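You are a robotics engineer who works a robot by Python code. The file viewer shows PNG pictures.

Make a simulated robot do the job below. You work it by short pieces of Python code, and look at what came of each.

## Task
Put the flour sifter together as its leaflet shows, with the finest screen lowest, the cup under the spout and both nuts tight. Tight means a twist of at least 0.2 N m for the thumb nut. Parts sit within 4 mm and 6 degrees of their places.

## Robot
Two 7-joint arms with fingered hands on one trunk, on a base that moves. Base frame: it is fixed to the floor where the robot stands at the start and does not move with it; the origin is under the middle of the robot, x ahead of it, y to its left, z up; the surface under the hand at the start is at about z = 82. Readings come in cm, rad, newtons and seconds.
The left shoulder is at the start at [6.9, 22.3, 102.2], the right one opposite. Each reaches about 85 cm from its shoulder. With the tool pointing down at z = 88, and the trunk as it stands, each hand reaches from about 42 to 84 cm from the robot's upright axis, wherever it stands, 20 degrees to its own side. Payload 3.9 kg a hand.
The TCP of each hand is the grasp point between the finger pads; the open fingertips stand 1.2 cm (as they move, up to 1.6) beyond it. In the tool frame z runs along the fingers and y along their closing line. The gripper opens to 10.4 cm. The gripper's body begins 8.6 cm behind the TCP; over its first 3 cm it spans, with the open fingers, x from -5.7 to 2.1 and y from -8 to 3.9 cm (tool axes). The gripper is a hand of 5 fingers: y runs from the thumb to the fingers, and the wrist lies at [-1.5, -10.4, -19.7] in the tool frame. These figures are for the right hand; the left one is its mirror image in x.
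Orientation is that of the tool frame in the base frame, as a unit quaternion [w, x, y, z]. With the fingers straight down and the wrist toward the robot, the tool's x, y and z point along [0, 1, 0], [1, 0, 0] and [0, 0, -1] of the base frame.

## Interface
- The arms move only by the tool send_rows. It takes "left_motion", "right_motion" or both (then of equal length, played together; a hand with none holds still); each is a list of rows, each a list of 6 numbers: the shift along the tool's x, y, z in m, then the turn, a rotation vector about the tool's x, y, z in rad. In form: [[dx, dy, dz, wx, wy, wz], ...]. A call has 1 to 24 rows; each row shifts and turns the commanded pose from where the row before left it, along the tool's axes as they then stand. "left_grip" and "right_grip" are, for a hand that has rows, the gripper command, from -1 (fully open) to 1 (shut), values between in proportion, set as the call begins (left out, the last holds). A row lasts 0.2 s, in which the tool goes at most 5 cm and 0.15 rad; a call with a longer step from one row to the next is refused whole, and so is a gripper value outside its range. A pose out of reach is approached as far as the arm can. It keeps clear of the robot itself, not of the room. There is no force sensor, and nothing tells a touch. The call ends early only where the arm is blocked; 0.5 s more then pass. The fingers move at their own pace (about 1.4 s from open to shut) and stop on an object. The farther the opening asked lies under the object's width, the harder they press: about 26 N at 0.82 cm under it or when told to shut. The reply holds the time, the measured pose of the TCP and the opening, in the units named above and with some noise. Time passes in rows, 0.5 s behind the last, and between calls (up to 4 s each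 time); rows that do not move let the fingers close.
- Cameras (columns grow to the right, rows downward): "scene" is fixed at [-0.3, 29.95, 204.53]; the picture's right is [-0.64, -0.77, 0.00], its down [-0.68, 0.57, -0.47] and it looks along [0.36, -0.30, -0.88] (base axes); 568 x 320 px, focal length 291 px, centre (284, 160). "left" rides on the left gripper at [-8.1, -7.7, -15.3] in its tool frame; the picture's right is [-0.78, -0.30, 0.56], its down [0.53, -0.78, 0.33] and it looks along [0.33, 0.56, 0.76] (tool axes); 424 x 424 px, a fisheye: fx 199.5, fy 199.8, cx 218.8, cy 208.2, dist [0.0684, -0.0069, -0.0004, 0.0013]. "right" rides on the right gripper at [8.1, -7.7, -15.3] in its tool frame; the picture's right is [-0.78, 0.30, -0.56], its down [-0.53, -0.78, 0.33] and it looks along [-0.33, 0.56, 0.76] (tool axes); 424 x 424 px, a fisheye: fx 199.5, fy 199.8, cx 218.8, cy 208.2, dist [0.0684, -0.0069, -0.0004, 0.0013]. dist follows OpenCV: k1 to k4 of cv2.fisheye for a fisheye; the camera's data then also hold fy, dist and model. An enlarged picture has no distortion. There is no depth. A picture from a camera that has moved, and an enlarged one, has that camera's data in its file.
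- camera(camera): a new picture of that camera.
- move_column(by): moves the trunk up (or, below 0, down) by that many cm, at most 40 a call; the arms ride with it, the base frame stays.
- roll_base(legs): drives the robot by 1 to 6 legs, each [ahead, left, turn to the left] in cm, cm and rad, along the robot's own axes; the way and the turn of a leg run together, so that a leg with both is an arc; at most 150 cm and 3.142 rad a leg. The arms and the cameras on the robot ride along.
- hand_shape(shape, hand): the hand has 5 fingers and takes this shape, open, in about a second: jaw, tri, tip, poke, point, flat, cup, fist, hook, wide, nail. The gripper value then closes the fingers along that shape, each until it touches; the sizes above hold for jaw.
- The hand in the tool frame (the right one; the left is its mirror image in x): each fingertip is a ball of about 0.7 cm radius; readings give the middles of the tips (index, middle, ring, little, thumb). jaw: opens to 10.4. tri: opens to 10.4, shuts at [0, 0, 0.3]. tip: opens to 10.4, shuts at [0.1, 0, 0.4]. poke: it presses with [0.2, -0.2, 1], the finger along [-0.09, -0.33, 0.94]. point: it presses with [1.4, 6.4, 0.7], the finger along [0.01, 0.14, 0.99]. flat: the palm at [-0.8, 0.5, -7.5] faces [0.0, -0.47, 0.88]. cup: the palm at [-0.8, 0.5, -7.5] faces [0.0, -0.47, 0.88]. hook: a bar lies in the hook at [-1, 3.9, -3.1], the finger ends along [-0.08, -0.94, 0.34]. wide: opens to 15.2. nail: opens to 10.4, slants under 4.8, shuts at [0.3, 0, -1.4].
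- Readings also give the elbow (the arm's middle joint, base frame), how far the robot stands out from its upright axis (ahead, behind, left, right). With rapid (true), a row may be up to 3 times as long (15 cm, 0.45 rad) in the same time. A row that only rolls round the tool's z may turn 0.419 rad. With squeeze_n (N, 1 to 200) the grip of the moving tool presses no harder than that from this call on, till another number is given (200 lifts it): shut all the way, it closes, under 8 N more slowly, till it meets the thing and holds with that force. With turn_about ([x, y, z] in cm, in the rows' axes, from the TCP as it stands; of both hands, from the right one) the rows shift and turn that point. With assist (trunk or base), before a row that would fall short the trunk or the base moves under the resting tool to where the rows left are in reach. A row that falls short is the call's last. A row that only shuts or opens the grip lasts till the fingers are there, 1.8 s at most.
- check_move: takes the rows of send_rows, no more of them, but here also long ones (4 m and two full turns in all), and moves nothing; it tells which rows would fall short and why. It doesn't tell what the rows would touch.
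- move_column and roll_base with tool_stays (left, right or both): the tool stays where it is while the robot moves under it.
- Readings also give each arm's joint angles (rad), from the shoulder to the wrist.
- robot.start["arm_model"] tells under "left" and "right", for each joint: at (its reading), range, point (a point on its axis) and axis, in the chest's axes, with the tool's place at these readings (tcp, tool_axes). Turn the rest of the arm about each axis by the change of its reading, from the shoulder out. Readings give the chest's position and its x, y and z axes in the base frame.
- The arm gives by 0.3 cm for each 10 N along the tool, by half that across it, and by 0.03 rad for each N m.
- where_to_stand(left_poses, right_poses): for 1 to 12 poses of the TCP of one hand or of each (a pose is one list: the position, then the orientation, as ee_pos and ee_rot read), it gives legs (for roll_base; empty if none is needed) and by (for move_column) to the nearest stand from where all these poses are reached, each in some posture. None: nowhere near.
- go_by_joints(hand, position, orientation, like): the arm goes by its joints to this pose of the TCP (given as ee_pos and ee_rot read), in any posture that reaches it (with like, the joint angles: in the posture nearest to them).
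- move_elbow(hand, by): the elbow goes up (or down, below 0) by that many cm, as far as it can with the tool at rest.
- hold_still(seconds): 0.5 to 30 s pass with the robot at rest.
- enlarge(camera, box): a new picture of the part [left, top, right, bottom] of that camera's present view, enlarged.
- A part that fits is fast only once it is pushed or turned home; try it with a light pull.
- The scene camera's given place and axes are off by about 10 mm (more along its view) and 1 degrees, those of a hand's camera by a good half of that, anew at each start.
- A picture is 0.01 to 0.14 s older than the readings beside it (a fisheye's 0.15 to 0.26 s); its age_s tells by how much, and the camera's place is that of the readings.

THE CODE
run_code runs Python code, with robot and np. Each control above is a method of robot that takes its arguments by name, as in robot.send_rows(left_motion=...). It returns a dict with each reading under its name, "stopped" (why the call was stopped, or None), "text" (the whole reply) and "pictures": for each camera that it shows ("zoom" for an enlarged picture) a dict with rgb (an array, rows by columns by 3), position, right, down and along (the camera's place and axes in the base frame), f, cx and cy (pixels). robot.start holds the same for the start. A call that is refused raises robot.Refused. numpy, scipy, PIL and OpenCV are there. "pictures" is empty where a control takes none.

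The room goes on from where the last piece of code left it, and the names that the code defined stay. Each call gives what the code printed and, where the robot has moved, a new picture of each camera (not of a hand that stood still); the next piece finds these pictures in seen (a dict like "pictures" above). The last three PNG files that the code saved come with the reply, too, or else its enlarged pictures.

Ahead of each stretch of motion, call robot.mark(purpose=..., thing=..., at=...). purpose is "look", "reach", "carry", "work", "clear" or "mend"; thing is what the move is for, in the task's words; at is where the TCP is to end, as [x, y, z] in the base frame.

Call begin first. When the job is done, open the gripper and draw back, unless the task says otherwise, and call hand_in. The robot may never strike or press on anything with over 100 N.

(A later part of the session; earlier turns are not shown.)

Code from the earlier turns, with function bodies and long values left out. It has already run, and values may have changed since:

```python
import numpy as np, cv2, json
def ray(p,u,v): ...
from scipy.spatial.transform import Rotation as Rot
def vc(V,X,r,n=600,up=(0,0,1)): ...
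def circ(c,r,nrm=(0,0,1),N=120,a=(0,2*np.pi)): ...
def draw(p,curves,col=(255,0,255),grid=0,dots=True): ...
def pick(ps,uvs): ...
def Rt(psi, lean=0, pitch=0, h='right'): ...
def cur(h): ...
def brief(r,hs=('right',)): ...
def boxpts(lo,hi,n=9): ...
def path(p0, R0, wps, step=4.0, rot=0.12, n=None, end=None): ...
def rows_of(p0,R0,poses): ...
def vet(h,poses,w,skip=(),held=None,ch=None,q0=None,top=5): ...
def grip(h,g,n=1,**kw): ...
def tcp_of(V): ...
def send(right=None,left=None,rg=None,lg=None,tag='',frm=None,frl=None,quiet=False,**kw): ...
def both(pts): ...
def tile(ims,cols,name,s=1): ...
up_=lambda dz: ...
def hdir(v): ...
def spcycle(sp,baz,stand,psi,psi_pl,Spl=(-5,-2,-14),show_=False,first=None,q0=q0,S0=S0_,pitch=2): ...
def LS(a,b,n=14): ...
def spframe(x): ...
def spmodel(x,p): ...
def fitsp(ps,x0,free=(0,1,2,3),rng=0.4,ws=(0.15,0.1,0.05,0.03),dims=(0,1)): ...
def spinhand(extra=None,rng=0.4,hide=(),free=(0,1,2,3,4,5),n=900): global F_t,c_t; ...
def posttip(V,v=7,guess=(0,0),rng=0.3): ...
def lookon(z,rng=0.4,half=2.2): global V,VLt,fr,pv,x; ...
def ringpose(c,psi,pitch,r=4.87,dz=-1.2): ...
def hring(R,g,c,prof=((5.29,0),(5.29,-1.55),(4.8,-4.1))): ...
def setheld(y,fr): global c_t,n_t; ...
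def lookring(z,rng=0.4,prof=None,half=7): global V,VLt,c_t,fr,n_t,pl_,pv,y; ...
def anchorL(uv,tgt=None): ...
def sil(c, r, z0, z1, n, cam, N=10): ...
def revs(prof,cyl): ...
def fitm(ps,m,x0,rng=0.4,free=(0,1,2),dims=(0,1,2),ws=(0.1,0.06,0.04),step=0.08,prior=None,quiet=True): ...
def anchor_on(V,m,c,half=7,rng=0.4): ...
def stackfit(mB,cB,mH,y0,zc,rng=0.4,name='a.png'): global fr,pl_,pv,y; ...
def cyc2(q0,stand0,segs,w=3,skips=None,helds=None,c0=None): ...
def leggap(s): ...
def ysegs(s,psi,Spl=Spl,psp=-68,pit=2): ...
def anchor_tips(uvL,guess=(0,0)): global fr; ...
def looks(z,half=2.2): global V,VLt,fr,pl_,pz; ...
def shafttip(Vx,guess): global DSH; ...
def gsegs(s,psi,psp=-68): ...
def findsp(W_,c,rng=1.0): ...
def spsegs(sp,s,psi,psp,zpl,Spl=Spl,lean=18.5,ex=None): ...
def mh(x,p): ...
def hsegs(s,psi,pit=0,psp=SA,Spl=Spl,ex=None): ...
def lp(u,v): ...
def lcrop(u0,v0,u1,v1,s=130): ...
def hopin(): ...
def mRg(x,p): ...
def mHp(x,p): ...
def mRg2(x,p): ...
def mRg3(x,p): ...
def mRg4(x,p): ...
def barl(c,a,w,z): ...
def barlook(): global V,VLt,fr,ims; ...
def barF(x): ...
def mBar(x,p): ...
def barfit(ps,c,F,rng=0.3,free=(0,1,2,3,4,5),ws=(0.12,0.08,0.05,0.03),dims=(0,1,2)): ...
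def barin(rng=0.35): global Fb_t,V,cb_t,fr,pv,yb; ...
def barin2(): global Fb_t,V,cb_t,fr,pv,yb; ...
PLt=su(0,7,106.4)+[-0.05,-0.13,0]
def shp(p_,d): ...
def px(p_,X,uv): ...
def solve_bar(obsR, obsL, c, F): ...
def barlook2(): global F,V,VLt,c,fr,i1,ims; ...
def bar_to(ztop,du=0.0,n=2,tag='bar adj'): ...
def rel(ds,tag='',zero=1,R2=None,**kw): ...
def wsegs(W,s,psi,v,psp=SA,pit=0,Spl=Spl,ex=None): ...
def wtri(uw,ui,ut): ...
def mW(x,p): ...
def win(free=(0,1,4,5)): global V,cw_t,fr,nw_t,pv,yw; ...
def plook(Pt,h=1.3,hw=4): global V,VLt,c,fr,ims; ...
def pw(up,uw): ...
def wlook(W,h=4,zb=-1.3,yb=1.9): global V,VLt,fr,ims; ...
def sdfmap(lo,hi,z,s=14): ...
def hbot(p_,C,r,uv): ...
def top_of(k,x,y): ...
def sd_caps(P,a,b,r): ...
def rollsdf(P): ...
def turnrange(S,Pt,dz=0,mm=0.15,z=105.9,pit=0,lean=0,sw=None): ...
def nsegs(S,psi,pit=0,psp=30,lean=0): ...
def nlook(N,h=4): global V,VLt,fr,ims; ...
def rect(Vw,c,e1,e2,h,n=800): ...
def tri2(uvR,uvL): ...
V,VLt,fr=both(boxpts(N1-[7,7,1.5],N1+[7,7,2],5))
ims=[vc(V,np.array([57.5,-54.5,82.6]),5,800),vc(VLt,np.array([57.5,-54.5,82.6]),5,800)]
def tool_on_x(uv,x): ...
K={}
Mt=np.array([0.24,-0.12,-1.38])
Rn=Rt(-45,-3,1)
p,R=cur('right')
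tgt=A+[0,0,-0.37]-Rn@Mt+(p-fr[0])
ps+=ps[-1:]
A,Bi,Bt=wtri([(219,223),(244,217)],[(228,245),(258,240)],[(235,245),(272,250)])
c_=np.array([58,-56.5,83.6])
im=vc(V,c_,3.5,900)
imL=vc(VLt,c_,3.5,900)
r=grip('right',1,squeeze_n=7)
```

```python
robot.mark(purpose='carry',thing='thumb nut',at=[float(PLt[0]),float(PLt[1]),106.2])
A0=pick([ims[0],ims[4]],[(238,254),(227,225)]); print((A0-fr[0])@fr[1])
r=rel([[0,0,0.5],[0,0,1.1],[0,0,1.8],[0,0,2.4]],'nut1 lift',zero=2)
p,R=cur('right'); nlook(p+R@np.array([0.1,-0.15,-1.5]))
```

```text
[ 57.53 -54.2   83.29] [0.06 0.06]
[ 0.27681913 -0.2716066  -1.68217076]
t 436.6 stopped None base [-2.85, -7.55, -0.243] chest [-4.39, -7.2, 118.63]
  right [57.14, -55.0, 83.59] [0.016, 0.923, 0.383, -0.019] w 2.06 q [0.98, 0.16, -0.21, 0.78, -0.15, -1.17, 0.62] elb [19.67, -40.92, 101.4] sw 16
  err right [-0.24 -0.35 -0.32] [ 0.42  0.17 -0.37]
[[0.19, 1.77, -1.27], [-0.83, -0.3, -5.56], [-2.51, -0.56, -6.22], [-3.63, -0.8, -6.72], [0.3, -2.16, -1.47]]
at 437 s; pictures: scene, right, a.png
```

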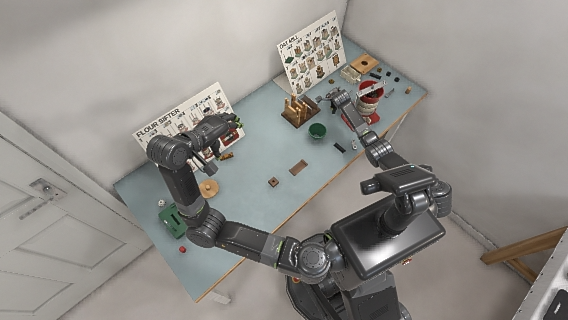

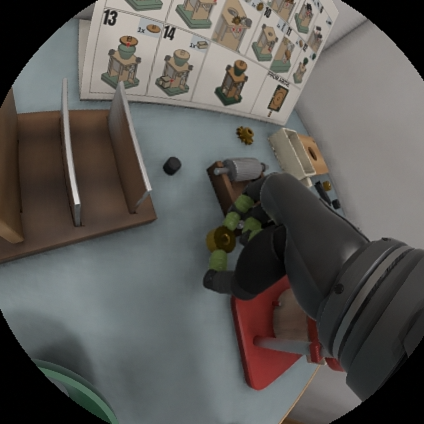

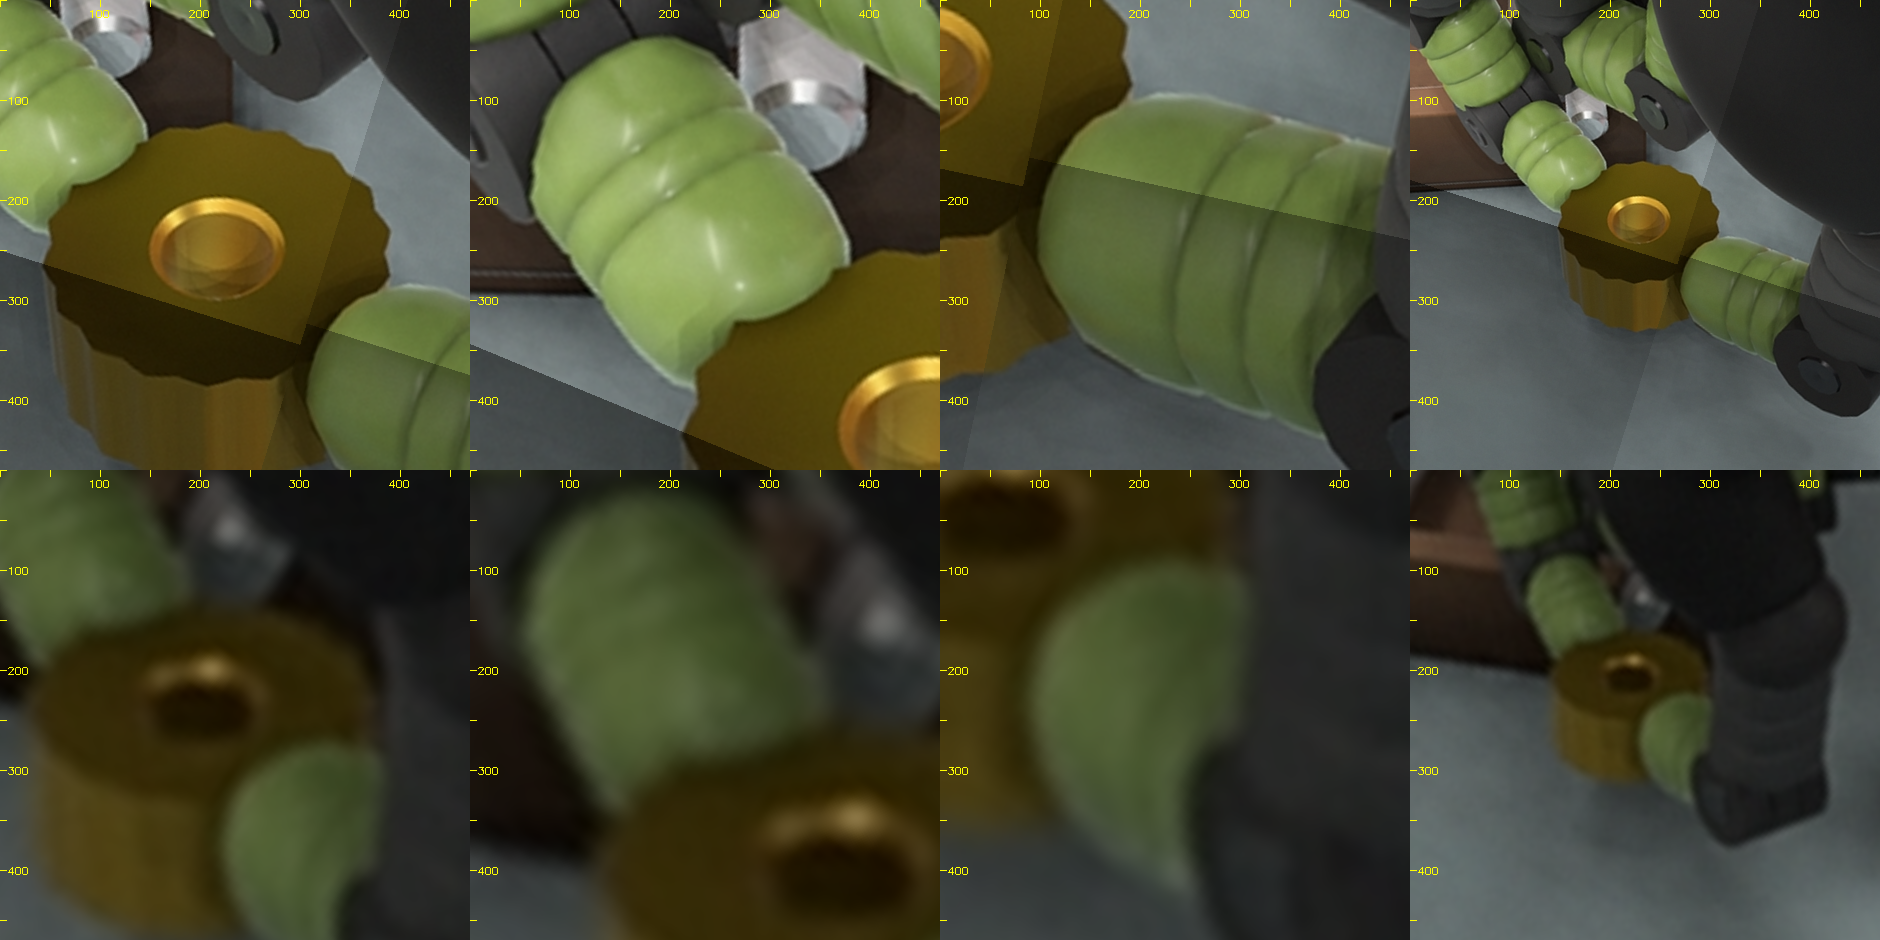

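```python
A1=pick([ims[0],ims[4]],[(217,248),(203,232)]); cw_t=(A1-fr[0])@fr[1]; print(cw_t)
p,R=cur('right'); cw_t=np.array([0.27,-0.25,-1.65])
Rz=lambda a: Rot.from_euler('z',a,degrees=True).as_matrix()
R0n=Rt(-45,-3,1)
def npose(psi,top): Rr=Rz(psi+45)@R0n; return (np.array(top,float)-Rr@cw_t,Rr)
for pe in (55,62,70):
    wps=[(p+[0,0.1,3],R0n),(p+[0.5,0.6,14],R0n),npose(-25,[57,-53.3,105.5]),npose(20,[51,-54.5,110.3]),npose(pe,np.r_[PLt[:2],108.9])]
    ps=path(p,R,wps,step=2.5,rot=0.1)
    q=vet('right',ps,2.1,top=7,skip=('table',))
```

```text
[ 57.29 -54.43  85.31] [0.01 0.01]
[ 0.38037824 -0.29923015 -1.64561563]
  rows 26 margin 0.04 (row 25 j6) dq 0.10 q [1.29, 0.45, -0.01, 0.87, 0.9, -1.97, -1.2] sw 8 elb [19.0, -50.0, 112.0] [(0.5, 'postL', 'thumb', 24), (1.1, 'rolls', 'index', 0), (1.3, 'bar', 'wrist', 0), (2.6, 'hopper', 'index', 25), (2.6, 'plate', 'thumb', 0), (3.7, 'shaft', 'thumb', 25), (3.9, 'ring1', 'palm', 0)]
  rows 27 margin 0.01 (row 26 j6) dq 0.11 q [1.35, 0.45, -0.04, 0.76, 0.91, -1.99, -1.33] sw 9 elb [19.0, -50.0, 113.0] [(0.6, 'postL', 'thumb', 25), (1.1, 'rolls', 'index', 0), (1.3, 'bar', 'wrist', 0), (2.6, 'hopper', 'index', 26), (2.6, 'plate', 'thumb', 0), (3.6, 'shaft', 'thumb', 26), (3.9, 'ring1', 'palm', 0)]
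  rows 28 margin -0.01 (row 27 j6) dq 0.11 q [1.44, 0.44, -0.09, 0.59, 0.91, -2.02, -1.5] sw 9 elb [20.0, -50.0, 116.0] [(0.6, 'postL', 'thumb', 26), (1.1, 'rolls', 'index', 0), (1.3, 'bar', 'wrist', 0), (2.6, 'hopper', 'index', 27), (2.6, 'plate', 'thumb', 0), (3.6, 'shaft', 'thumb', 27), (3.9, 'ring1', 'palm', 0)]
at 437 s; pictures: none, as the robot has not moved
```

```python
p,R=cur('right')
for pe in (45,55,65):
    wps=[(p+[0,0.1,3],R0n),(p+[0.5,0.6,14],R0n),npose(-25,[57,-53.3,105.5]),npose(20,[51,-54.5,110.3]),npose(pe,np.r_[PLt[:2],108.9]),npose(pe,np.r_[PLt[:2],107.2]),npose(0,np.r_[PLt[:2],107.2]),npose(-50,np.r_[PLt[:2],107.2])]
    c=robot.check_move(right_motion=rows_of(p,R,wps).tolist()); print(pe,c['text'])
```

```text
45 every row is in reach
right fingertips at the last pose, as now bent (base frame): [[46.9, -57.1, 107.0], [45.0, -56.0, 111.2], [43.5, -56.8, 111.9], [42.6, -57.4, 112.5], [44.5, -54.1, 107.1]]
55 every row is in reach
right fingertips at the last pose, as now bent (base frame): [[46.9, -57.1, 107.0], [45.0, -56.0, 111.2], [43.5, -56.8, 112.0], [42.6, -57.4, 112.5], [44.6, -54.1, 107.1]]
65 every row is in reach
right fingertips at the last pose, as now bent (base frame): [[46.9, -57.1, 107.0], [45.0, -56.0, 111.2], [43.5, -56.8, 112.0], [42.6, -57.4, 112.5], [44.6, -54.1, 107.1]]
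at 437 s; pictures: scene
```

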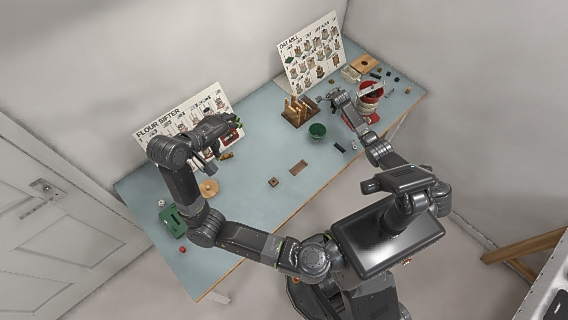

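```python
p,R=cur('right')
wps=[(p+[0.05,0.2,3],R0n),(p+[0.6,0.8,14],R0n),npose(-25,[57,-53.3,105.5]),npose(20,[51,-54.5,110.3]),npose(55,np.r_[PLt[:2],108.9])]
ps=path(p,R,wps,n=22); ps+=ps[-1:]*2; print(len(ps))
r=send(right=ps,tag='nut1 over post'); print(r['right_fingertips'],r["right joints allow a turn about the tool's z of"])
plook(PLt,h=1.8,hw=4)
```

```text
24
t 442.1 stopped None base [-2.84, -7.54, -0.243] chest [-4.3, -7.18, 118.59]
  right [46.07, -55.6, 107.42] [0.029, 0.301, 0.953, -0.001] w 2.06 q [1.29, 0.49, -0.09, 0.91, 1.0, -1.95, -1.14] elb [17.98, -51.33, 111.45] sw 14
  err right [-0.06  0.18  0.15] [-0.2  -0.11 -0.09]
[[0.19, 1.77, -1.27], [-0.83, -0.3, -5.56], [-2.51, -0.56, -6.22], [-3.63, -0.8, -6.72], [0.3, -2.16, -1.47]] [2.094, -0.349]
at 442 s; pictures: scene, right, a.png
```

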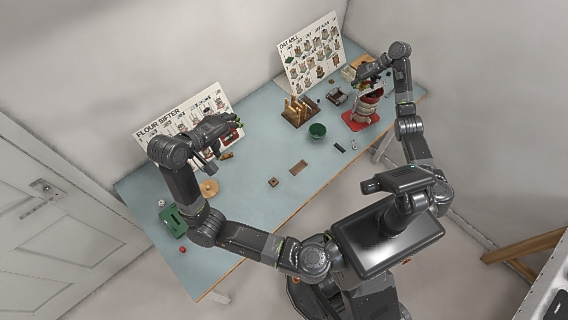

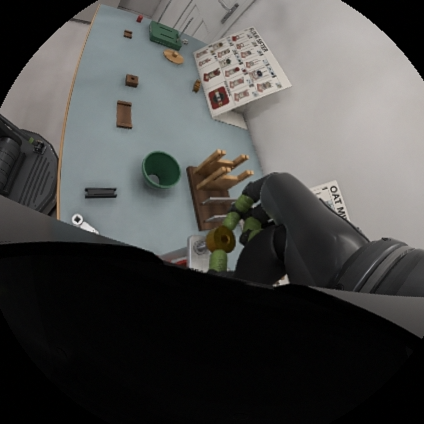

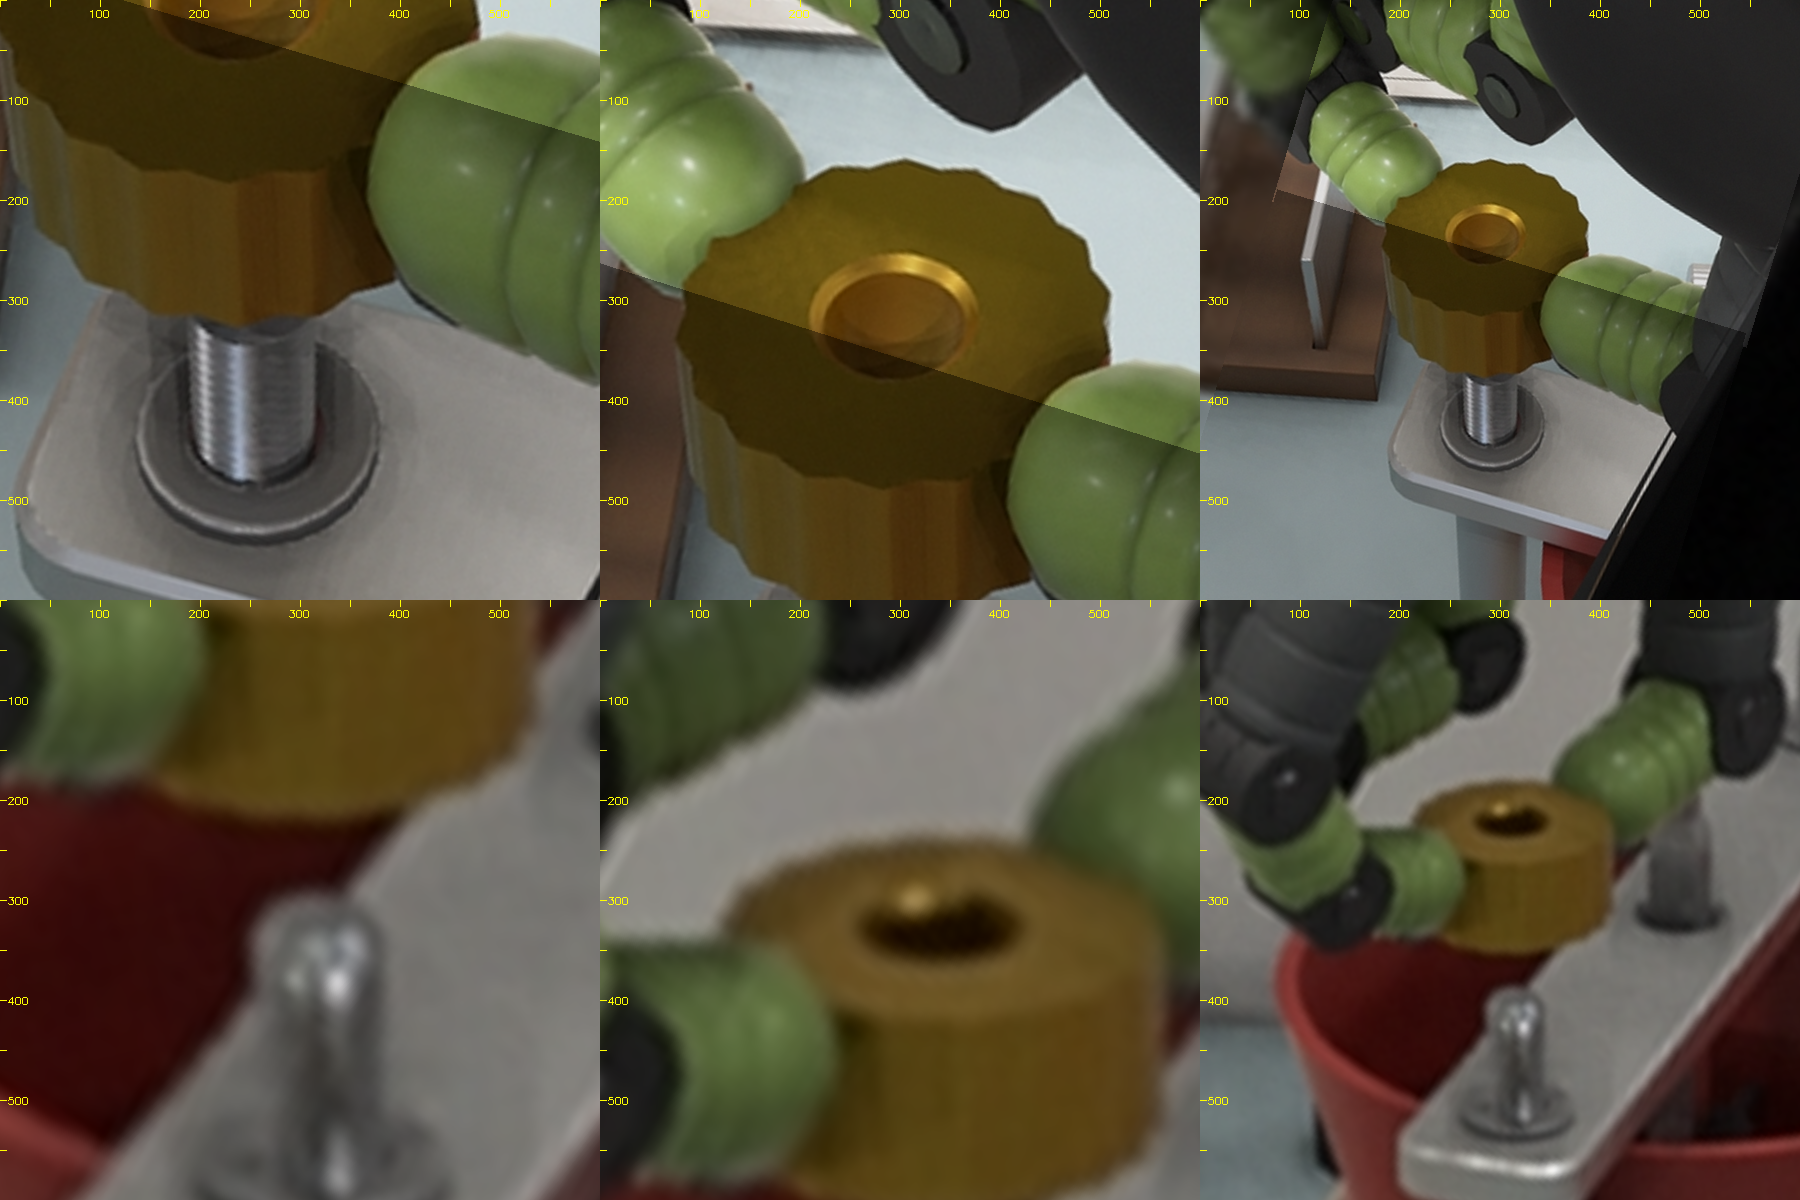

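```python
Wc=pick([ims[1],ims[4]],[(295,316),(340,322)])
Ws=pick([ims[0],ims[5]],[(257,438),(317,511)])
o,d=ray(ims[3],313,335); s=((Ws-o)[:2]@d[:2])/(d[:2]@d[:2]); T=o+s*d; print('tip',T)
print('nut-post',Wc-Ws,(Wc-fr[0])@fr[1])
def nutmodel(c,n=(0,0,1)):
    n=np.array(n,float); n/=np.linalg.norm(n)
    return [circ(c,1.32,n,72),circ(c,0.51,n,36),circ(c-1.28*n,1.32,n,72)]
def postmodel(Ws,zt): return [circ(Ws,0.8,N=48),circ(np.r_[Ws[:2],zt],0.3,N=24),circ(np.r_[Ws[:2],zt-0.1],0.4,N=24)]
c_=(Wc+Ws)/2; iv=[vc(X,c_,3,900) for X in (V,VLt)]
tile([draw(i,nutmodel(Wc)+postmodel(Ws,T[2]),grid=50) for i in iv],2,'a.png')
```

```text
[ 45.62 -55.46 109.13] [0.08 0.08]
[ 45.58 -55.51 104.8 ] [0.11 0.11]
tip [ 45.55067939 -55.51594567 106.31145821]
nut-post [0.04672622 0.05570358 4.32799714] [ 0.44067686 -0.33705997 -1.60260049]
at 442 s; pictures: a.png
```

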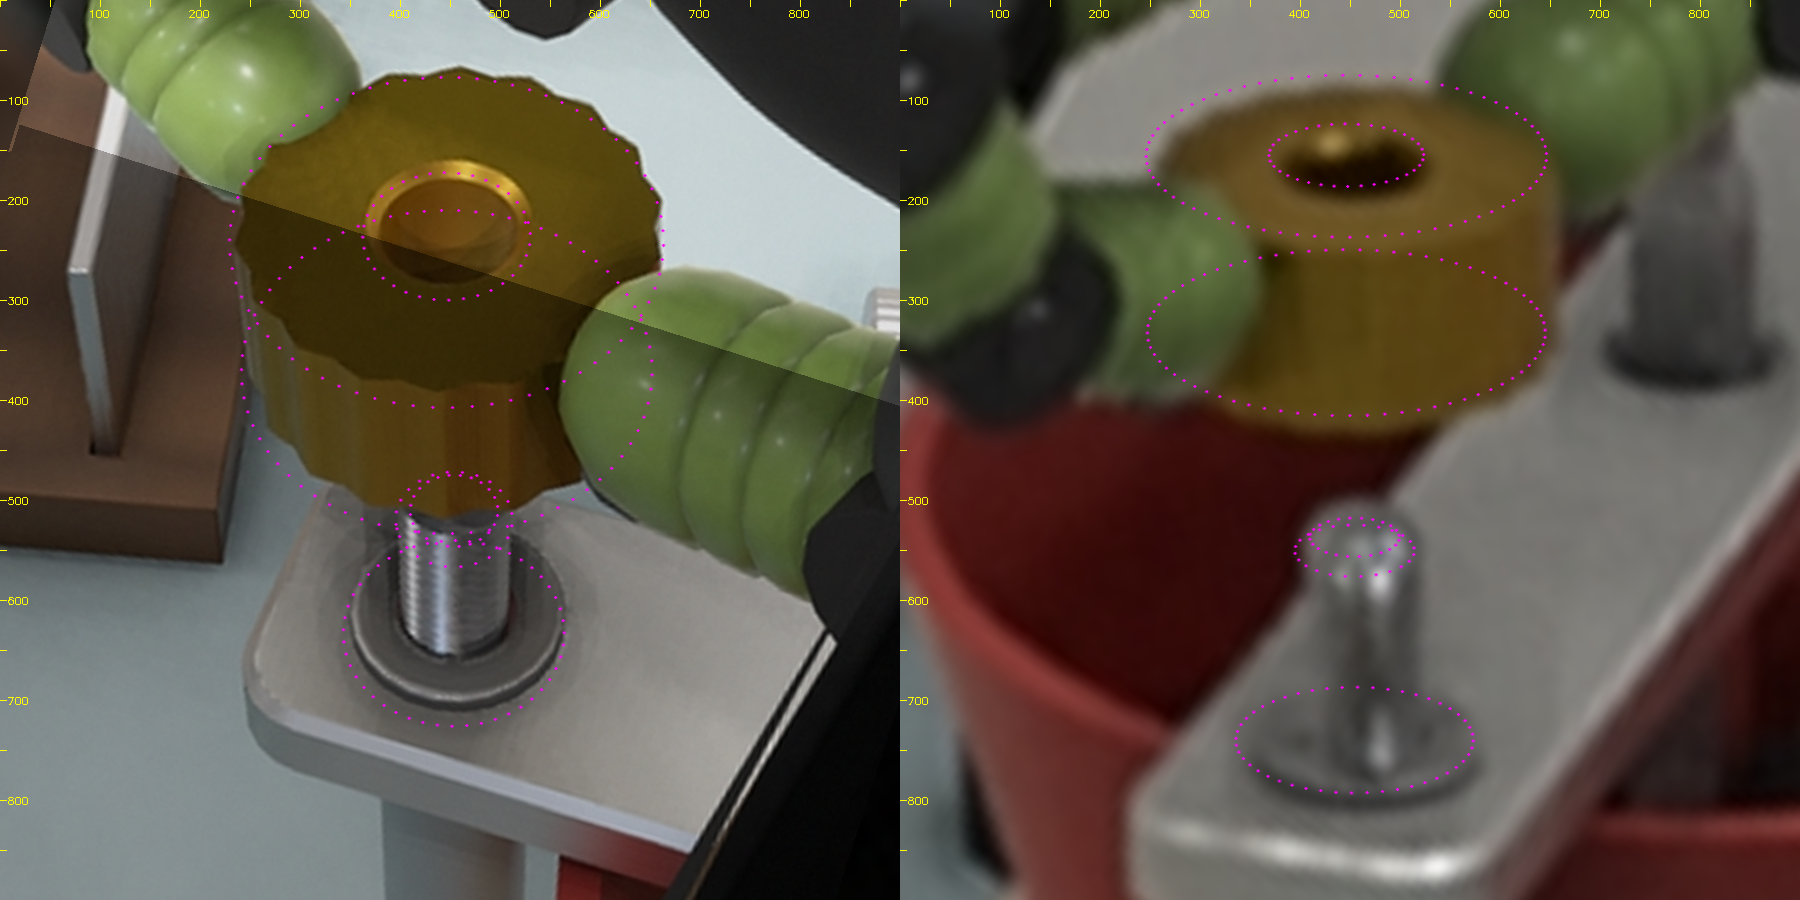

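```python
cw_t=(Wc-fr[0])@fr[1]; T0=T.copy()
r=rel([[-0.03,-0.03,-0.5],[-0.05,-0.05,-1.0],[-0.05,-0.05,-1.25]],'nut1 near tip',zero=2)
def nview(h=2.6,zc=105.9,Pt=None):
    global V,VLt,fr,iv
    Pt=T0 if Pt is None else Pt
    c_=np.r_[Pt[:2],zc]; V,VLt,fr=both(boxpts(c_-[3,3,3],c_+[3,3,3],4)); iv=[vc(X,c_,h,900) for X in (V,VLt)]
    tile([draw(i,[],grid=50) for i in iv],2,'a.png')
nview(zc=106.3)
```

```text
t 443.2 stopped None base [-2.84, -7.54, -0.243] chest [-4.29, -7.2, 118.7]
  right [46.23, -55.63, 106.08] [0.029, 0.3, 0.953, -0.001] w 2.06 q [1.26, 0.52, -0.16, 0.92, 1.08, -1.89, -1.14] elb [17.07, -51.65, 110.99] sw 19
  err right [ 0.21  0.02 -0.09] [-0.    0.    0.11]
[[0.19, 1.77, -1.27], [-0.83, -0.3, -5.56], [-2.51, -0.56, -6.22], [-3.63, -0.8, -6.72], [0.3, -2.16, -1.47]]
at 443 s; pictures: scene, right, a.png
```

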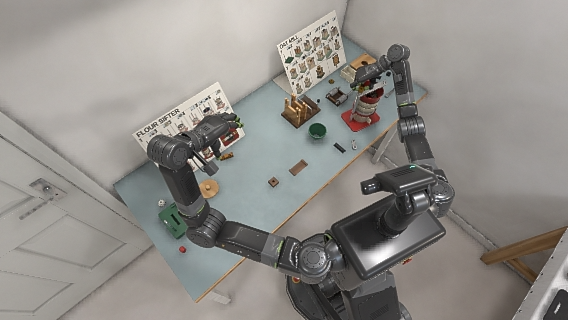

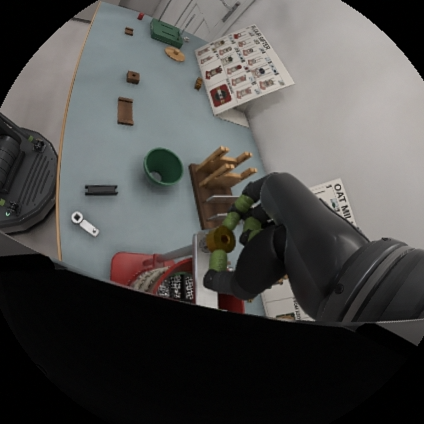

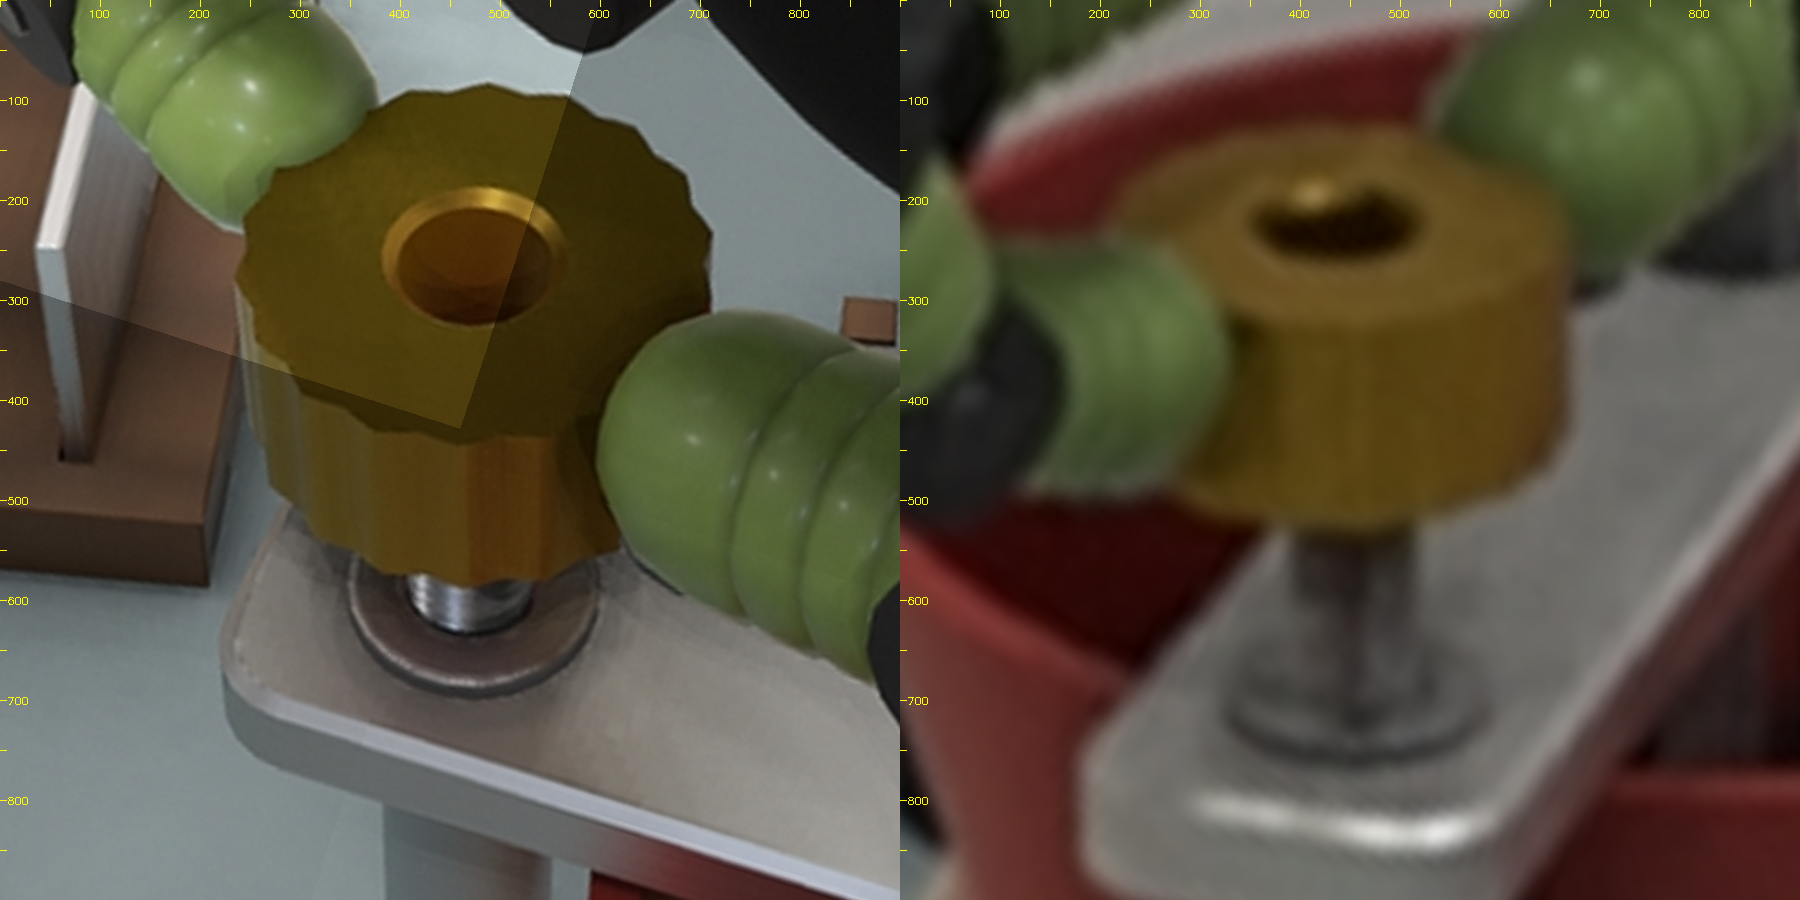

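```python
def nmeas(un,uw):
    Wc=pick(iv,un); Ws=pick(iv,uw); print('nut top - washer',np.round(Wc-Ws,2),'nut in tool',np.round((Wc-fr[0])@fr[1],2)); return Wc,Ws
Wc,Ws=nmeas([(475,256),(436,220)],[(473,597),(458,700)])
r=rel([[-0.12,0,-0.1],[-0.12,0,-0.35],[-0.12,0,-0.6],[-0.12,0,-0.8]],'nut1 on tip',zero=2)
nview(zc=106.0)
```

```text
[ 45.7  -55.61 107.76] [0.07 0.07]
[ 45.58 -55.63 104.68] [0.08 0.08]
nut top - washer [0.11 0.02 3.08] nut in tool [ 0.42 -0.31 -1.58]
t 444.5 stopped None base [-2.84, -7.54, -0.243] chest [-4.3, -7.2, 118.7]
  right [46.01, -55.66, 105.22] [0.029, 0.301, 0.953, 0.0] w 2.1 q [1.24, 0.53, -0.16, 0.93, 1.08, -1.89, -1.14] elb [16.79, -52.2, 110.28] sw 19
  err right [-0.1  -0.03 -0.06] [ 0.11 -0.03 -0.11]
[[0.19, 1.77, -1.27], [-0.82, -0.28, -5.4], [-2.49, -0.62, -6.13], [-3.63, -0.8, -6.72], [0.16, -2.13, -1.51]]
at 445 s; pictures: scene, right, a.png
```

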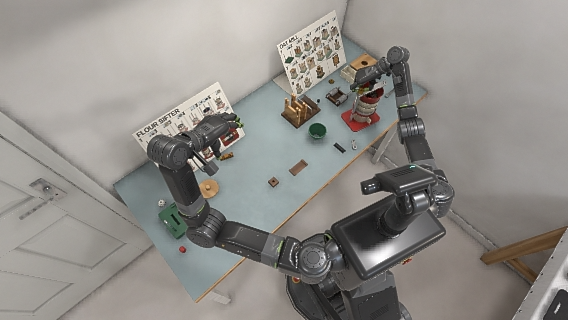

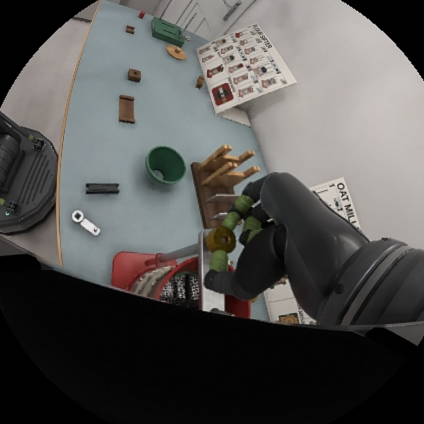

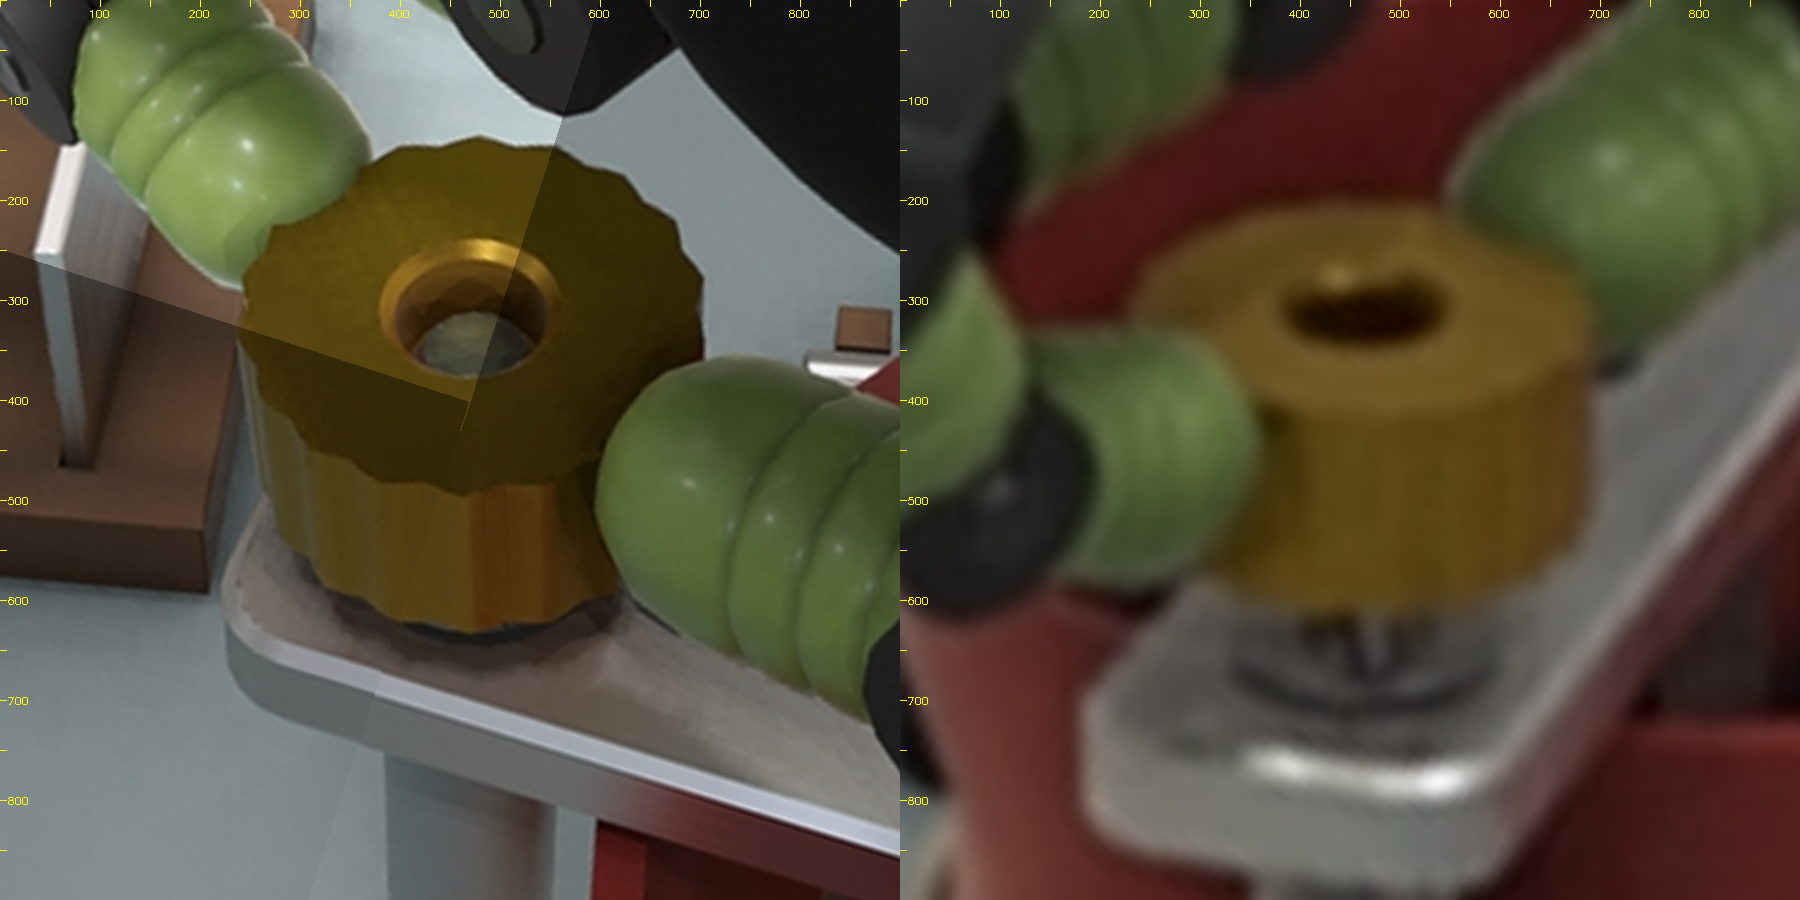

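```python
Wc,Ws=nmeas([(470,308),(464,307)],[(470,545),(465,650)])
r=rel([[0,0,-0.15],[0,0,-0.3],[0,0,-0.45]],'nut1 slide',zero=2)
nview(zc=106.0)
```

```text
[ 45.59 -55.58 107.  ] [0.15 0.15]
[ 45.6  -55.58 104.79] [0.16 0.16]
nut top - washer [-0.01  0.01  2.21] nut in tool [ 0.49 -0.37 -1.6 ]
t 445.6 stopped None base [-2.84, -7.55, -0.243] chest [-4.31, -7.21, 118.7]
  right [46.13, -55.59, 104.87] [0.03, 0.301, 0.953, 0.0] w 2.1 q [1.23, 0.52, -0.16, 0.93, 1.08, -1.88, -1.15] elb [16.55, -51.94, 110.03] sw 19
  err right [0.12 0.07 0.1 ] [-0.03 -0.11  0.  ]
[[0.3, 1.66, -1.27], [-0.82, -0.28, -5.4], [-2.49, -0.62, -6.13], [-3.63, -0.8, -6.72], [0.16, -2.13, -1.51]]
at 446 s; pictures: scene, right, a.png
```

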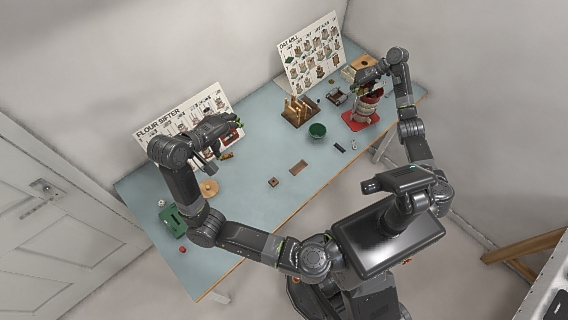

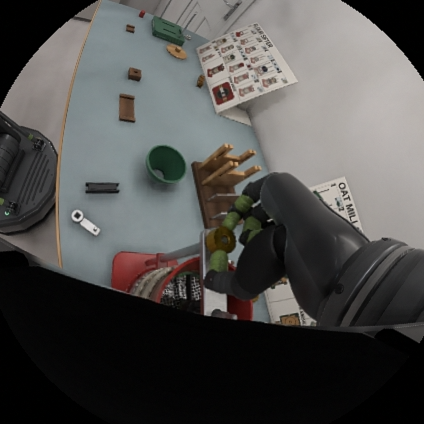

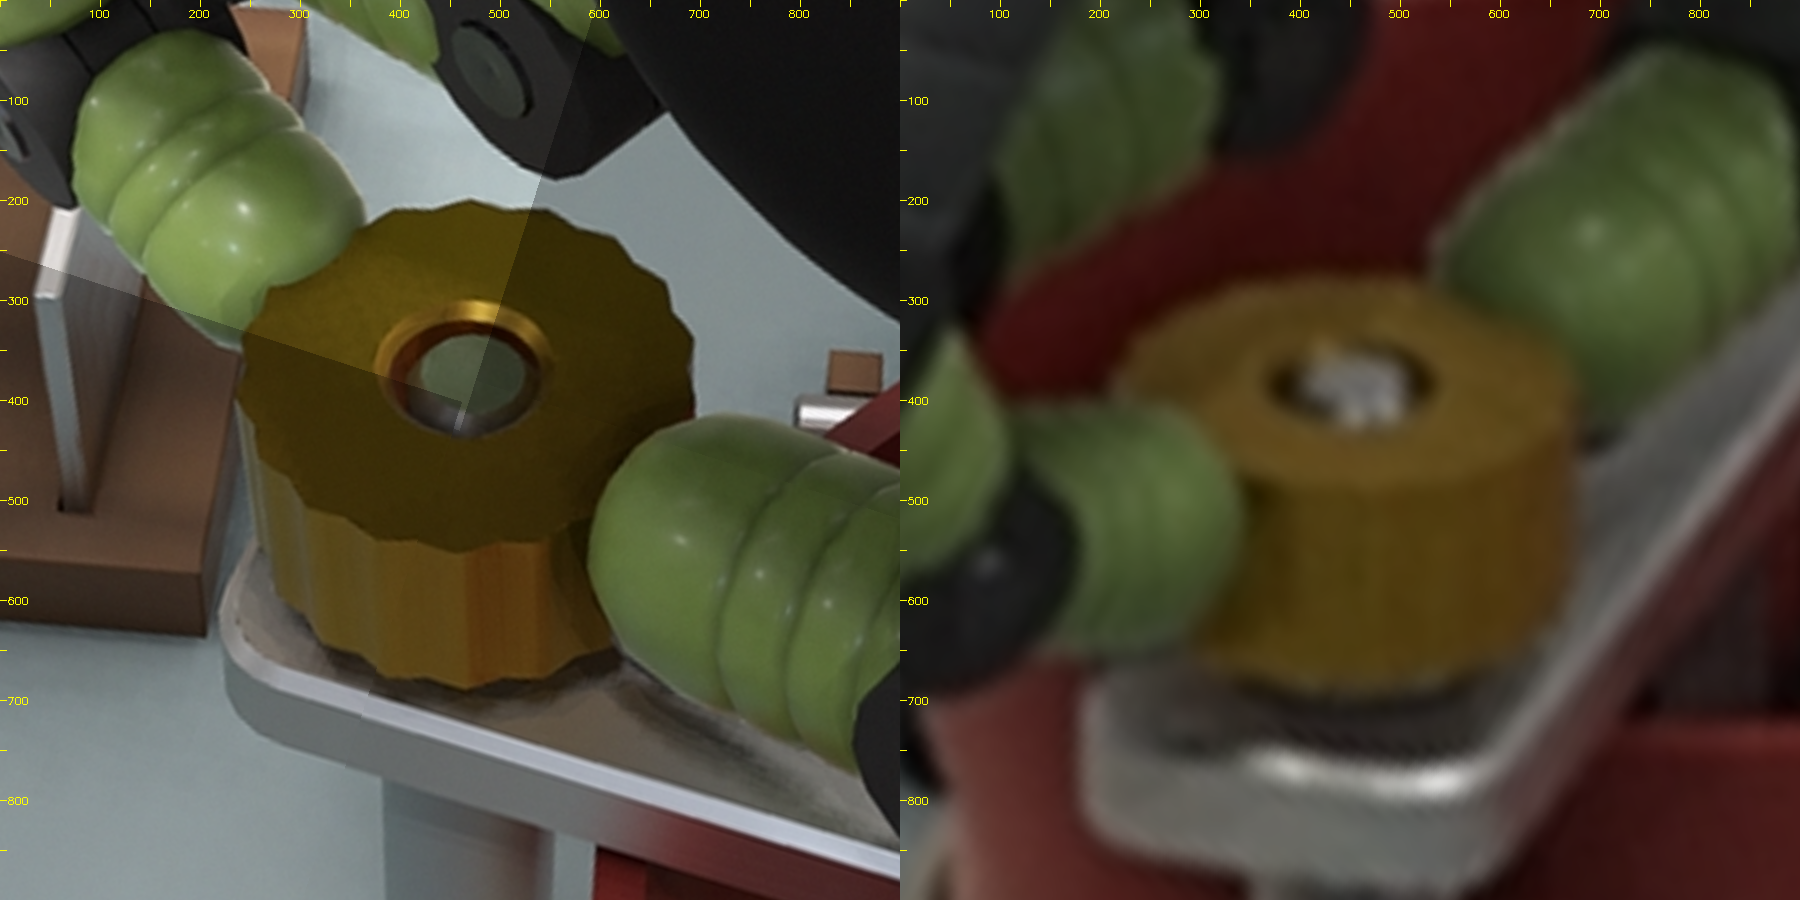

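```python
r=rel([[0,0,-0.12],[0,0,-0.24],[0,0,-0.35]],'nut1 slide2',zero=2)
nview(zc=106.0)
```

```text
t 446.7 stopped None base [-2.84, -7.55, -0.243] chest [-4.31, -7.22, 118.7]
  right [46.04, -55.53, 104.47] [0.028, 0.301, 0.953, 0.0] w 2.08 q [1.22, 0.53, -0.15, 0.94, 1.08, -1.88, -1.15] elb [16.66, -51.91, 109.82] sw 19
  err right [-0.09  0.06 -0.05] [0.07 0.22 0.  ]
[[0.32, 1.57, -1.3], [-0.82, -0.28, -5.4], [-2.49, -0.62, -6.13], [-3.63, -0.8, -6.72], [0.16, -2.13, -1.51]]
at 447 s; pictures: scene, right, a.png
```

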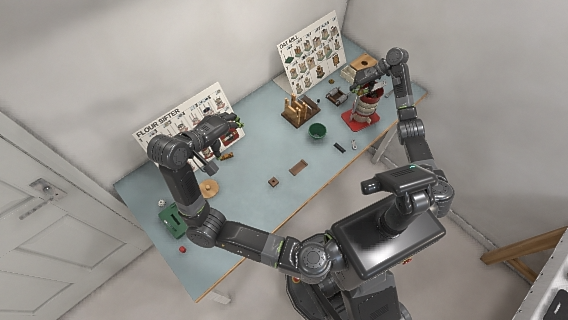

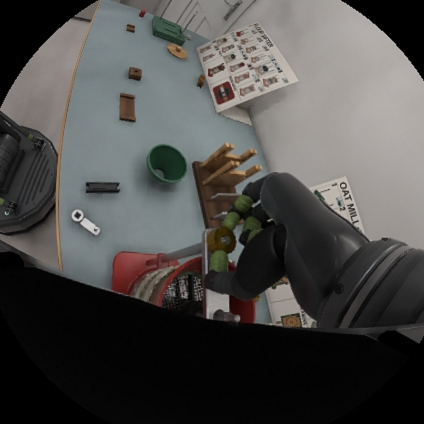

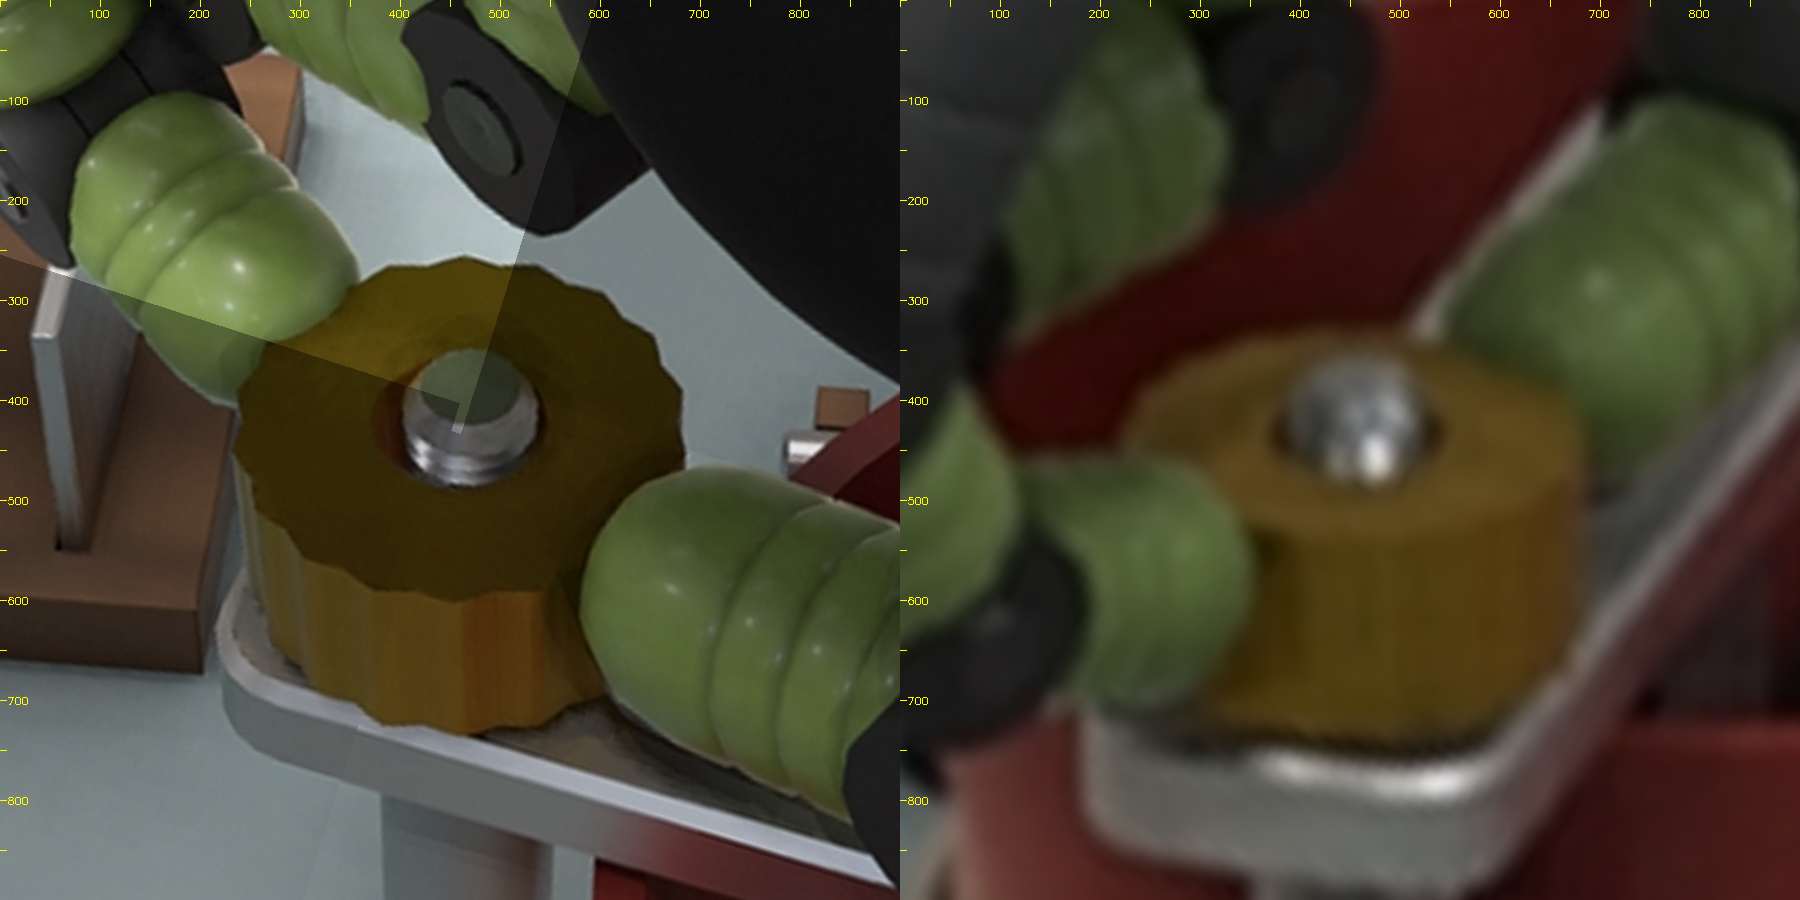

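```python
robot.mark(purpose='work',thing='thumb nut',at=[float(x) for x in cur('right')[0]])
def tposes(deg,c_t,dz=0,step=7.5,pre=0):
    p,R=cur('right'); C=p+R@np.array(c_t); n=int(np.ceil(abs(deg)/step)); w=np.ones(n)
    if n>=4: w=np.ones(n+1); w[0]=w[-1]=0.5
    s=np.cumsum(w)/w.sum(); o=[(p+[0,0,pre],R)] if pre else []
    for f in s:
        Q=Rz(-deg*f); o.append((C+Q@(p-C)+[0,0,pre+dz*f],Q@R))
    return o
cn=np.array([0.35,-0.27,-1.6])
def psi_now(): R=cur('right')[1]; return np.degrees(np.arctan2(R[1,1],R[0,1]))
def toolview(V,c_t,h=2.2,n=700):
    p,R=tcp_of(V); return vc(V,p+R@np.array(c_t),h,n,up=tuple(-R[:,2]))
tv0=toolview(V,cn)
ps=tposes(50,cn,dz=-0.02,pre=-0.13); ps+=ps[-1:]*2
q=vet('right',ps,2.1,top=5,skip=('bar','postL'))
r=send(right=ps,tag='nut1 turn'); print(r['right_fingertips'],psi_now())
nview(zc=106.0)
tv1=toolview(V,cn); tile([draw(tv0,[],grid=50),draw(tv1,[],grid=50)],2,'b.png')
```

```text
rows 11 margin 0.13 (row 0 j6) dq 0.13 q [0.97, 0.54, -0.09, 1.45, 0.7, -1.71, -0.25] sw 22 elb [13.0, -51.0, 104.0] [(-0.3, 'hopper', 'thumb', 4), (2.3, 'shaft', 'little', 8), (4.1, 'ring1', 'thumb', 0), (4.5, 'sp1', 'thumb', 0), (8.9, 'postR', 'little', 8)]
t 449.0 stopped None base [-2.84, -7.54, -0.243] chest [-4.45, -7.16, 118.75]
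  right [45.86, -55.92, 104.46] [0.028, 0.678, 0.735, -0.009] w 1.99 q [0.97, 0.54, -0.09, 1.47, 0.71, -1.71, -0.24] elb [13.3, -51.89, 103.56] sw 22
  err right [0.01 0.01 0.14] [ 0.04 -0.45 -0.31]
[[0.23, 1.68, -1.24], [-0.82, -0.21, -5.87], [-2.52, -0.38, -6.49], [-3.82, -0.53, -7.08], [0.18, -1.94, -1.59]] 4.65788879897911
at 449 s; pictures: scene, right, a.png, b.png
```

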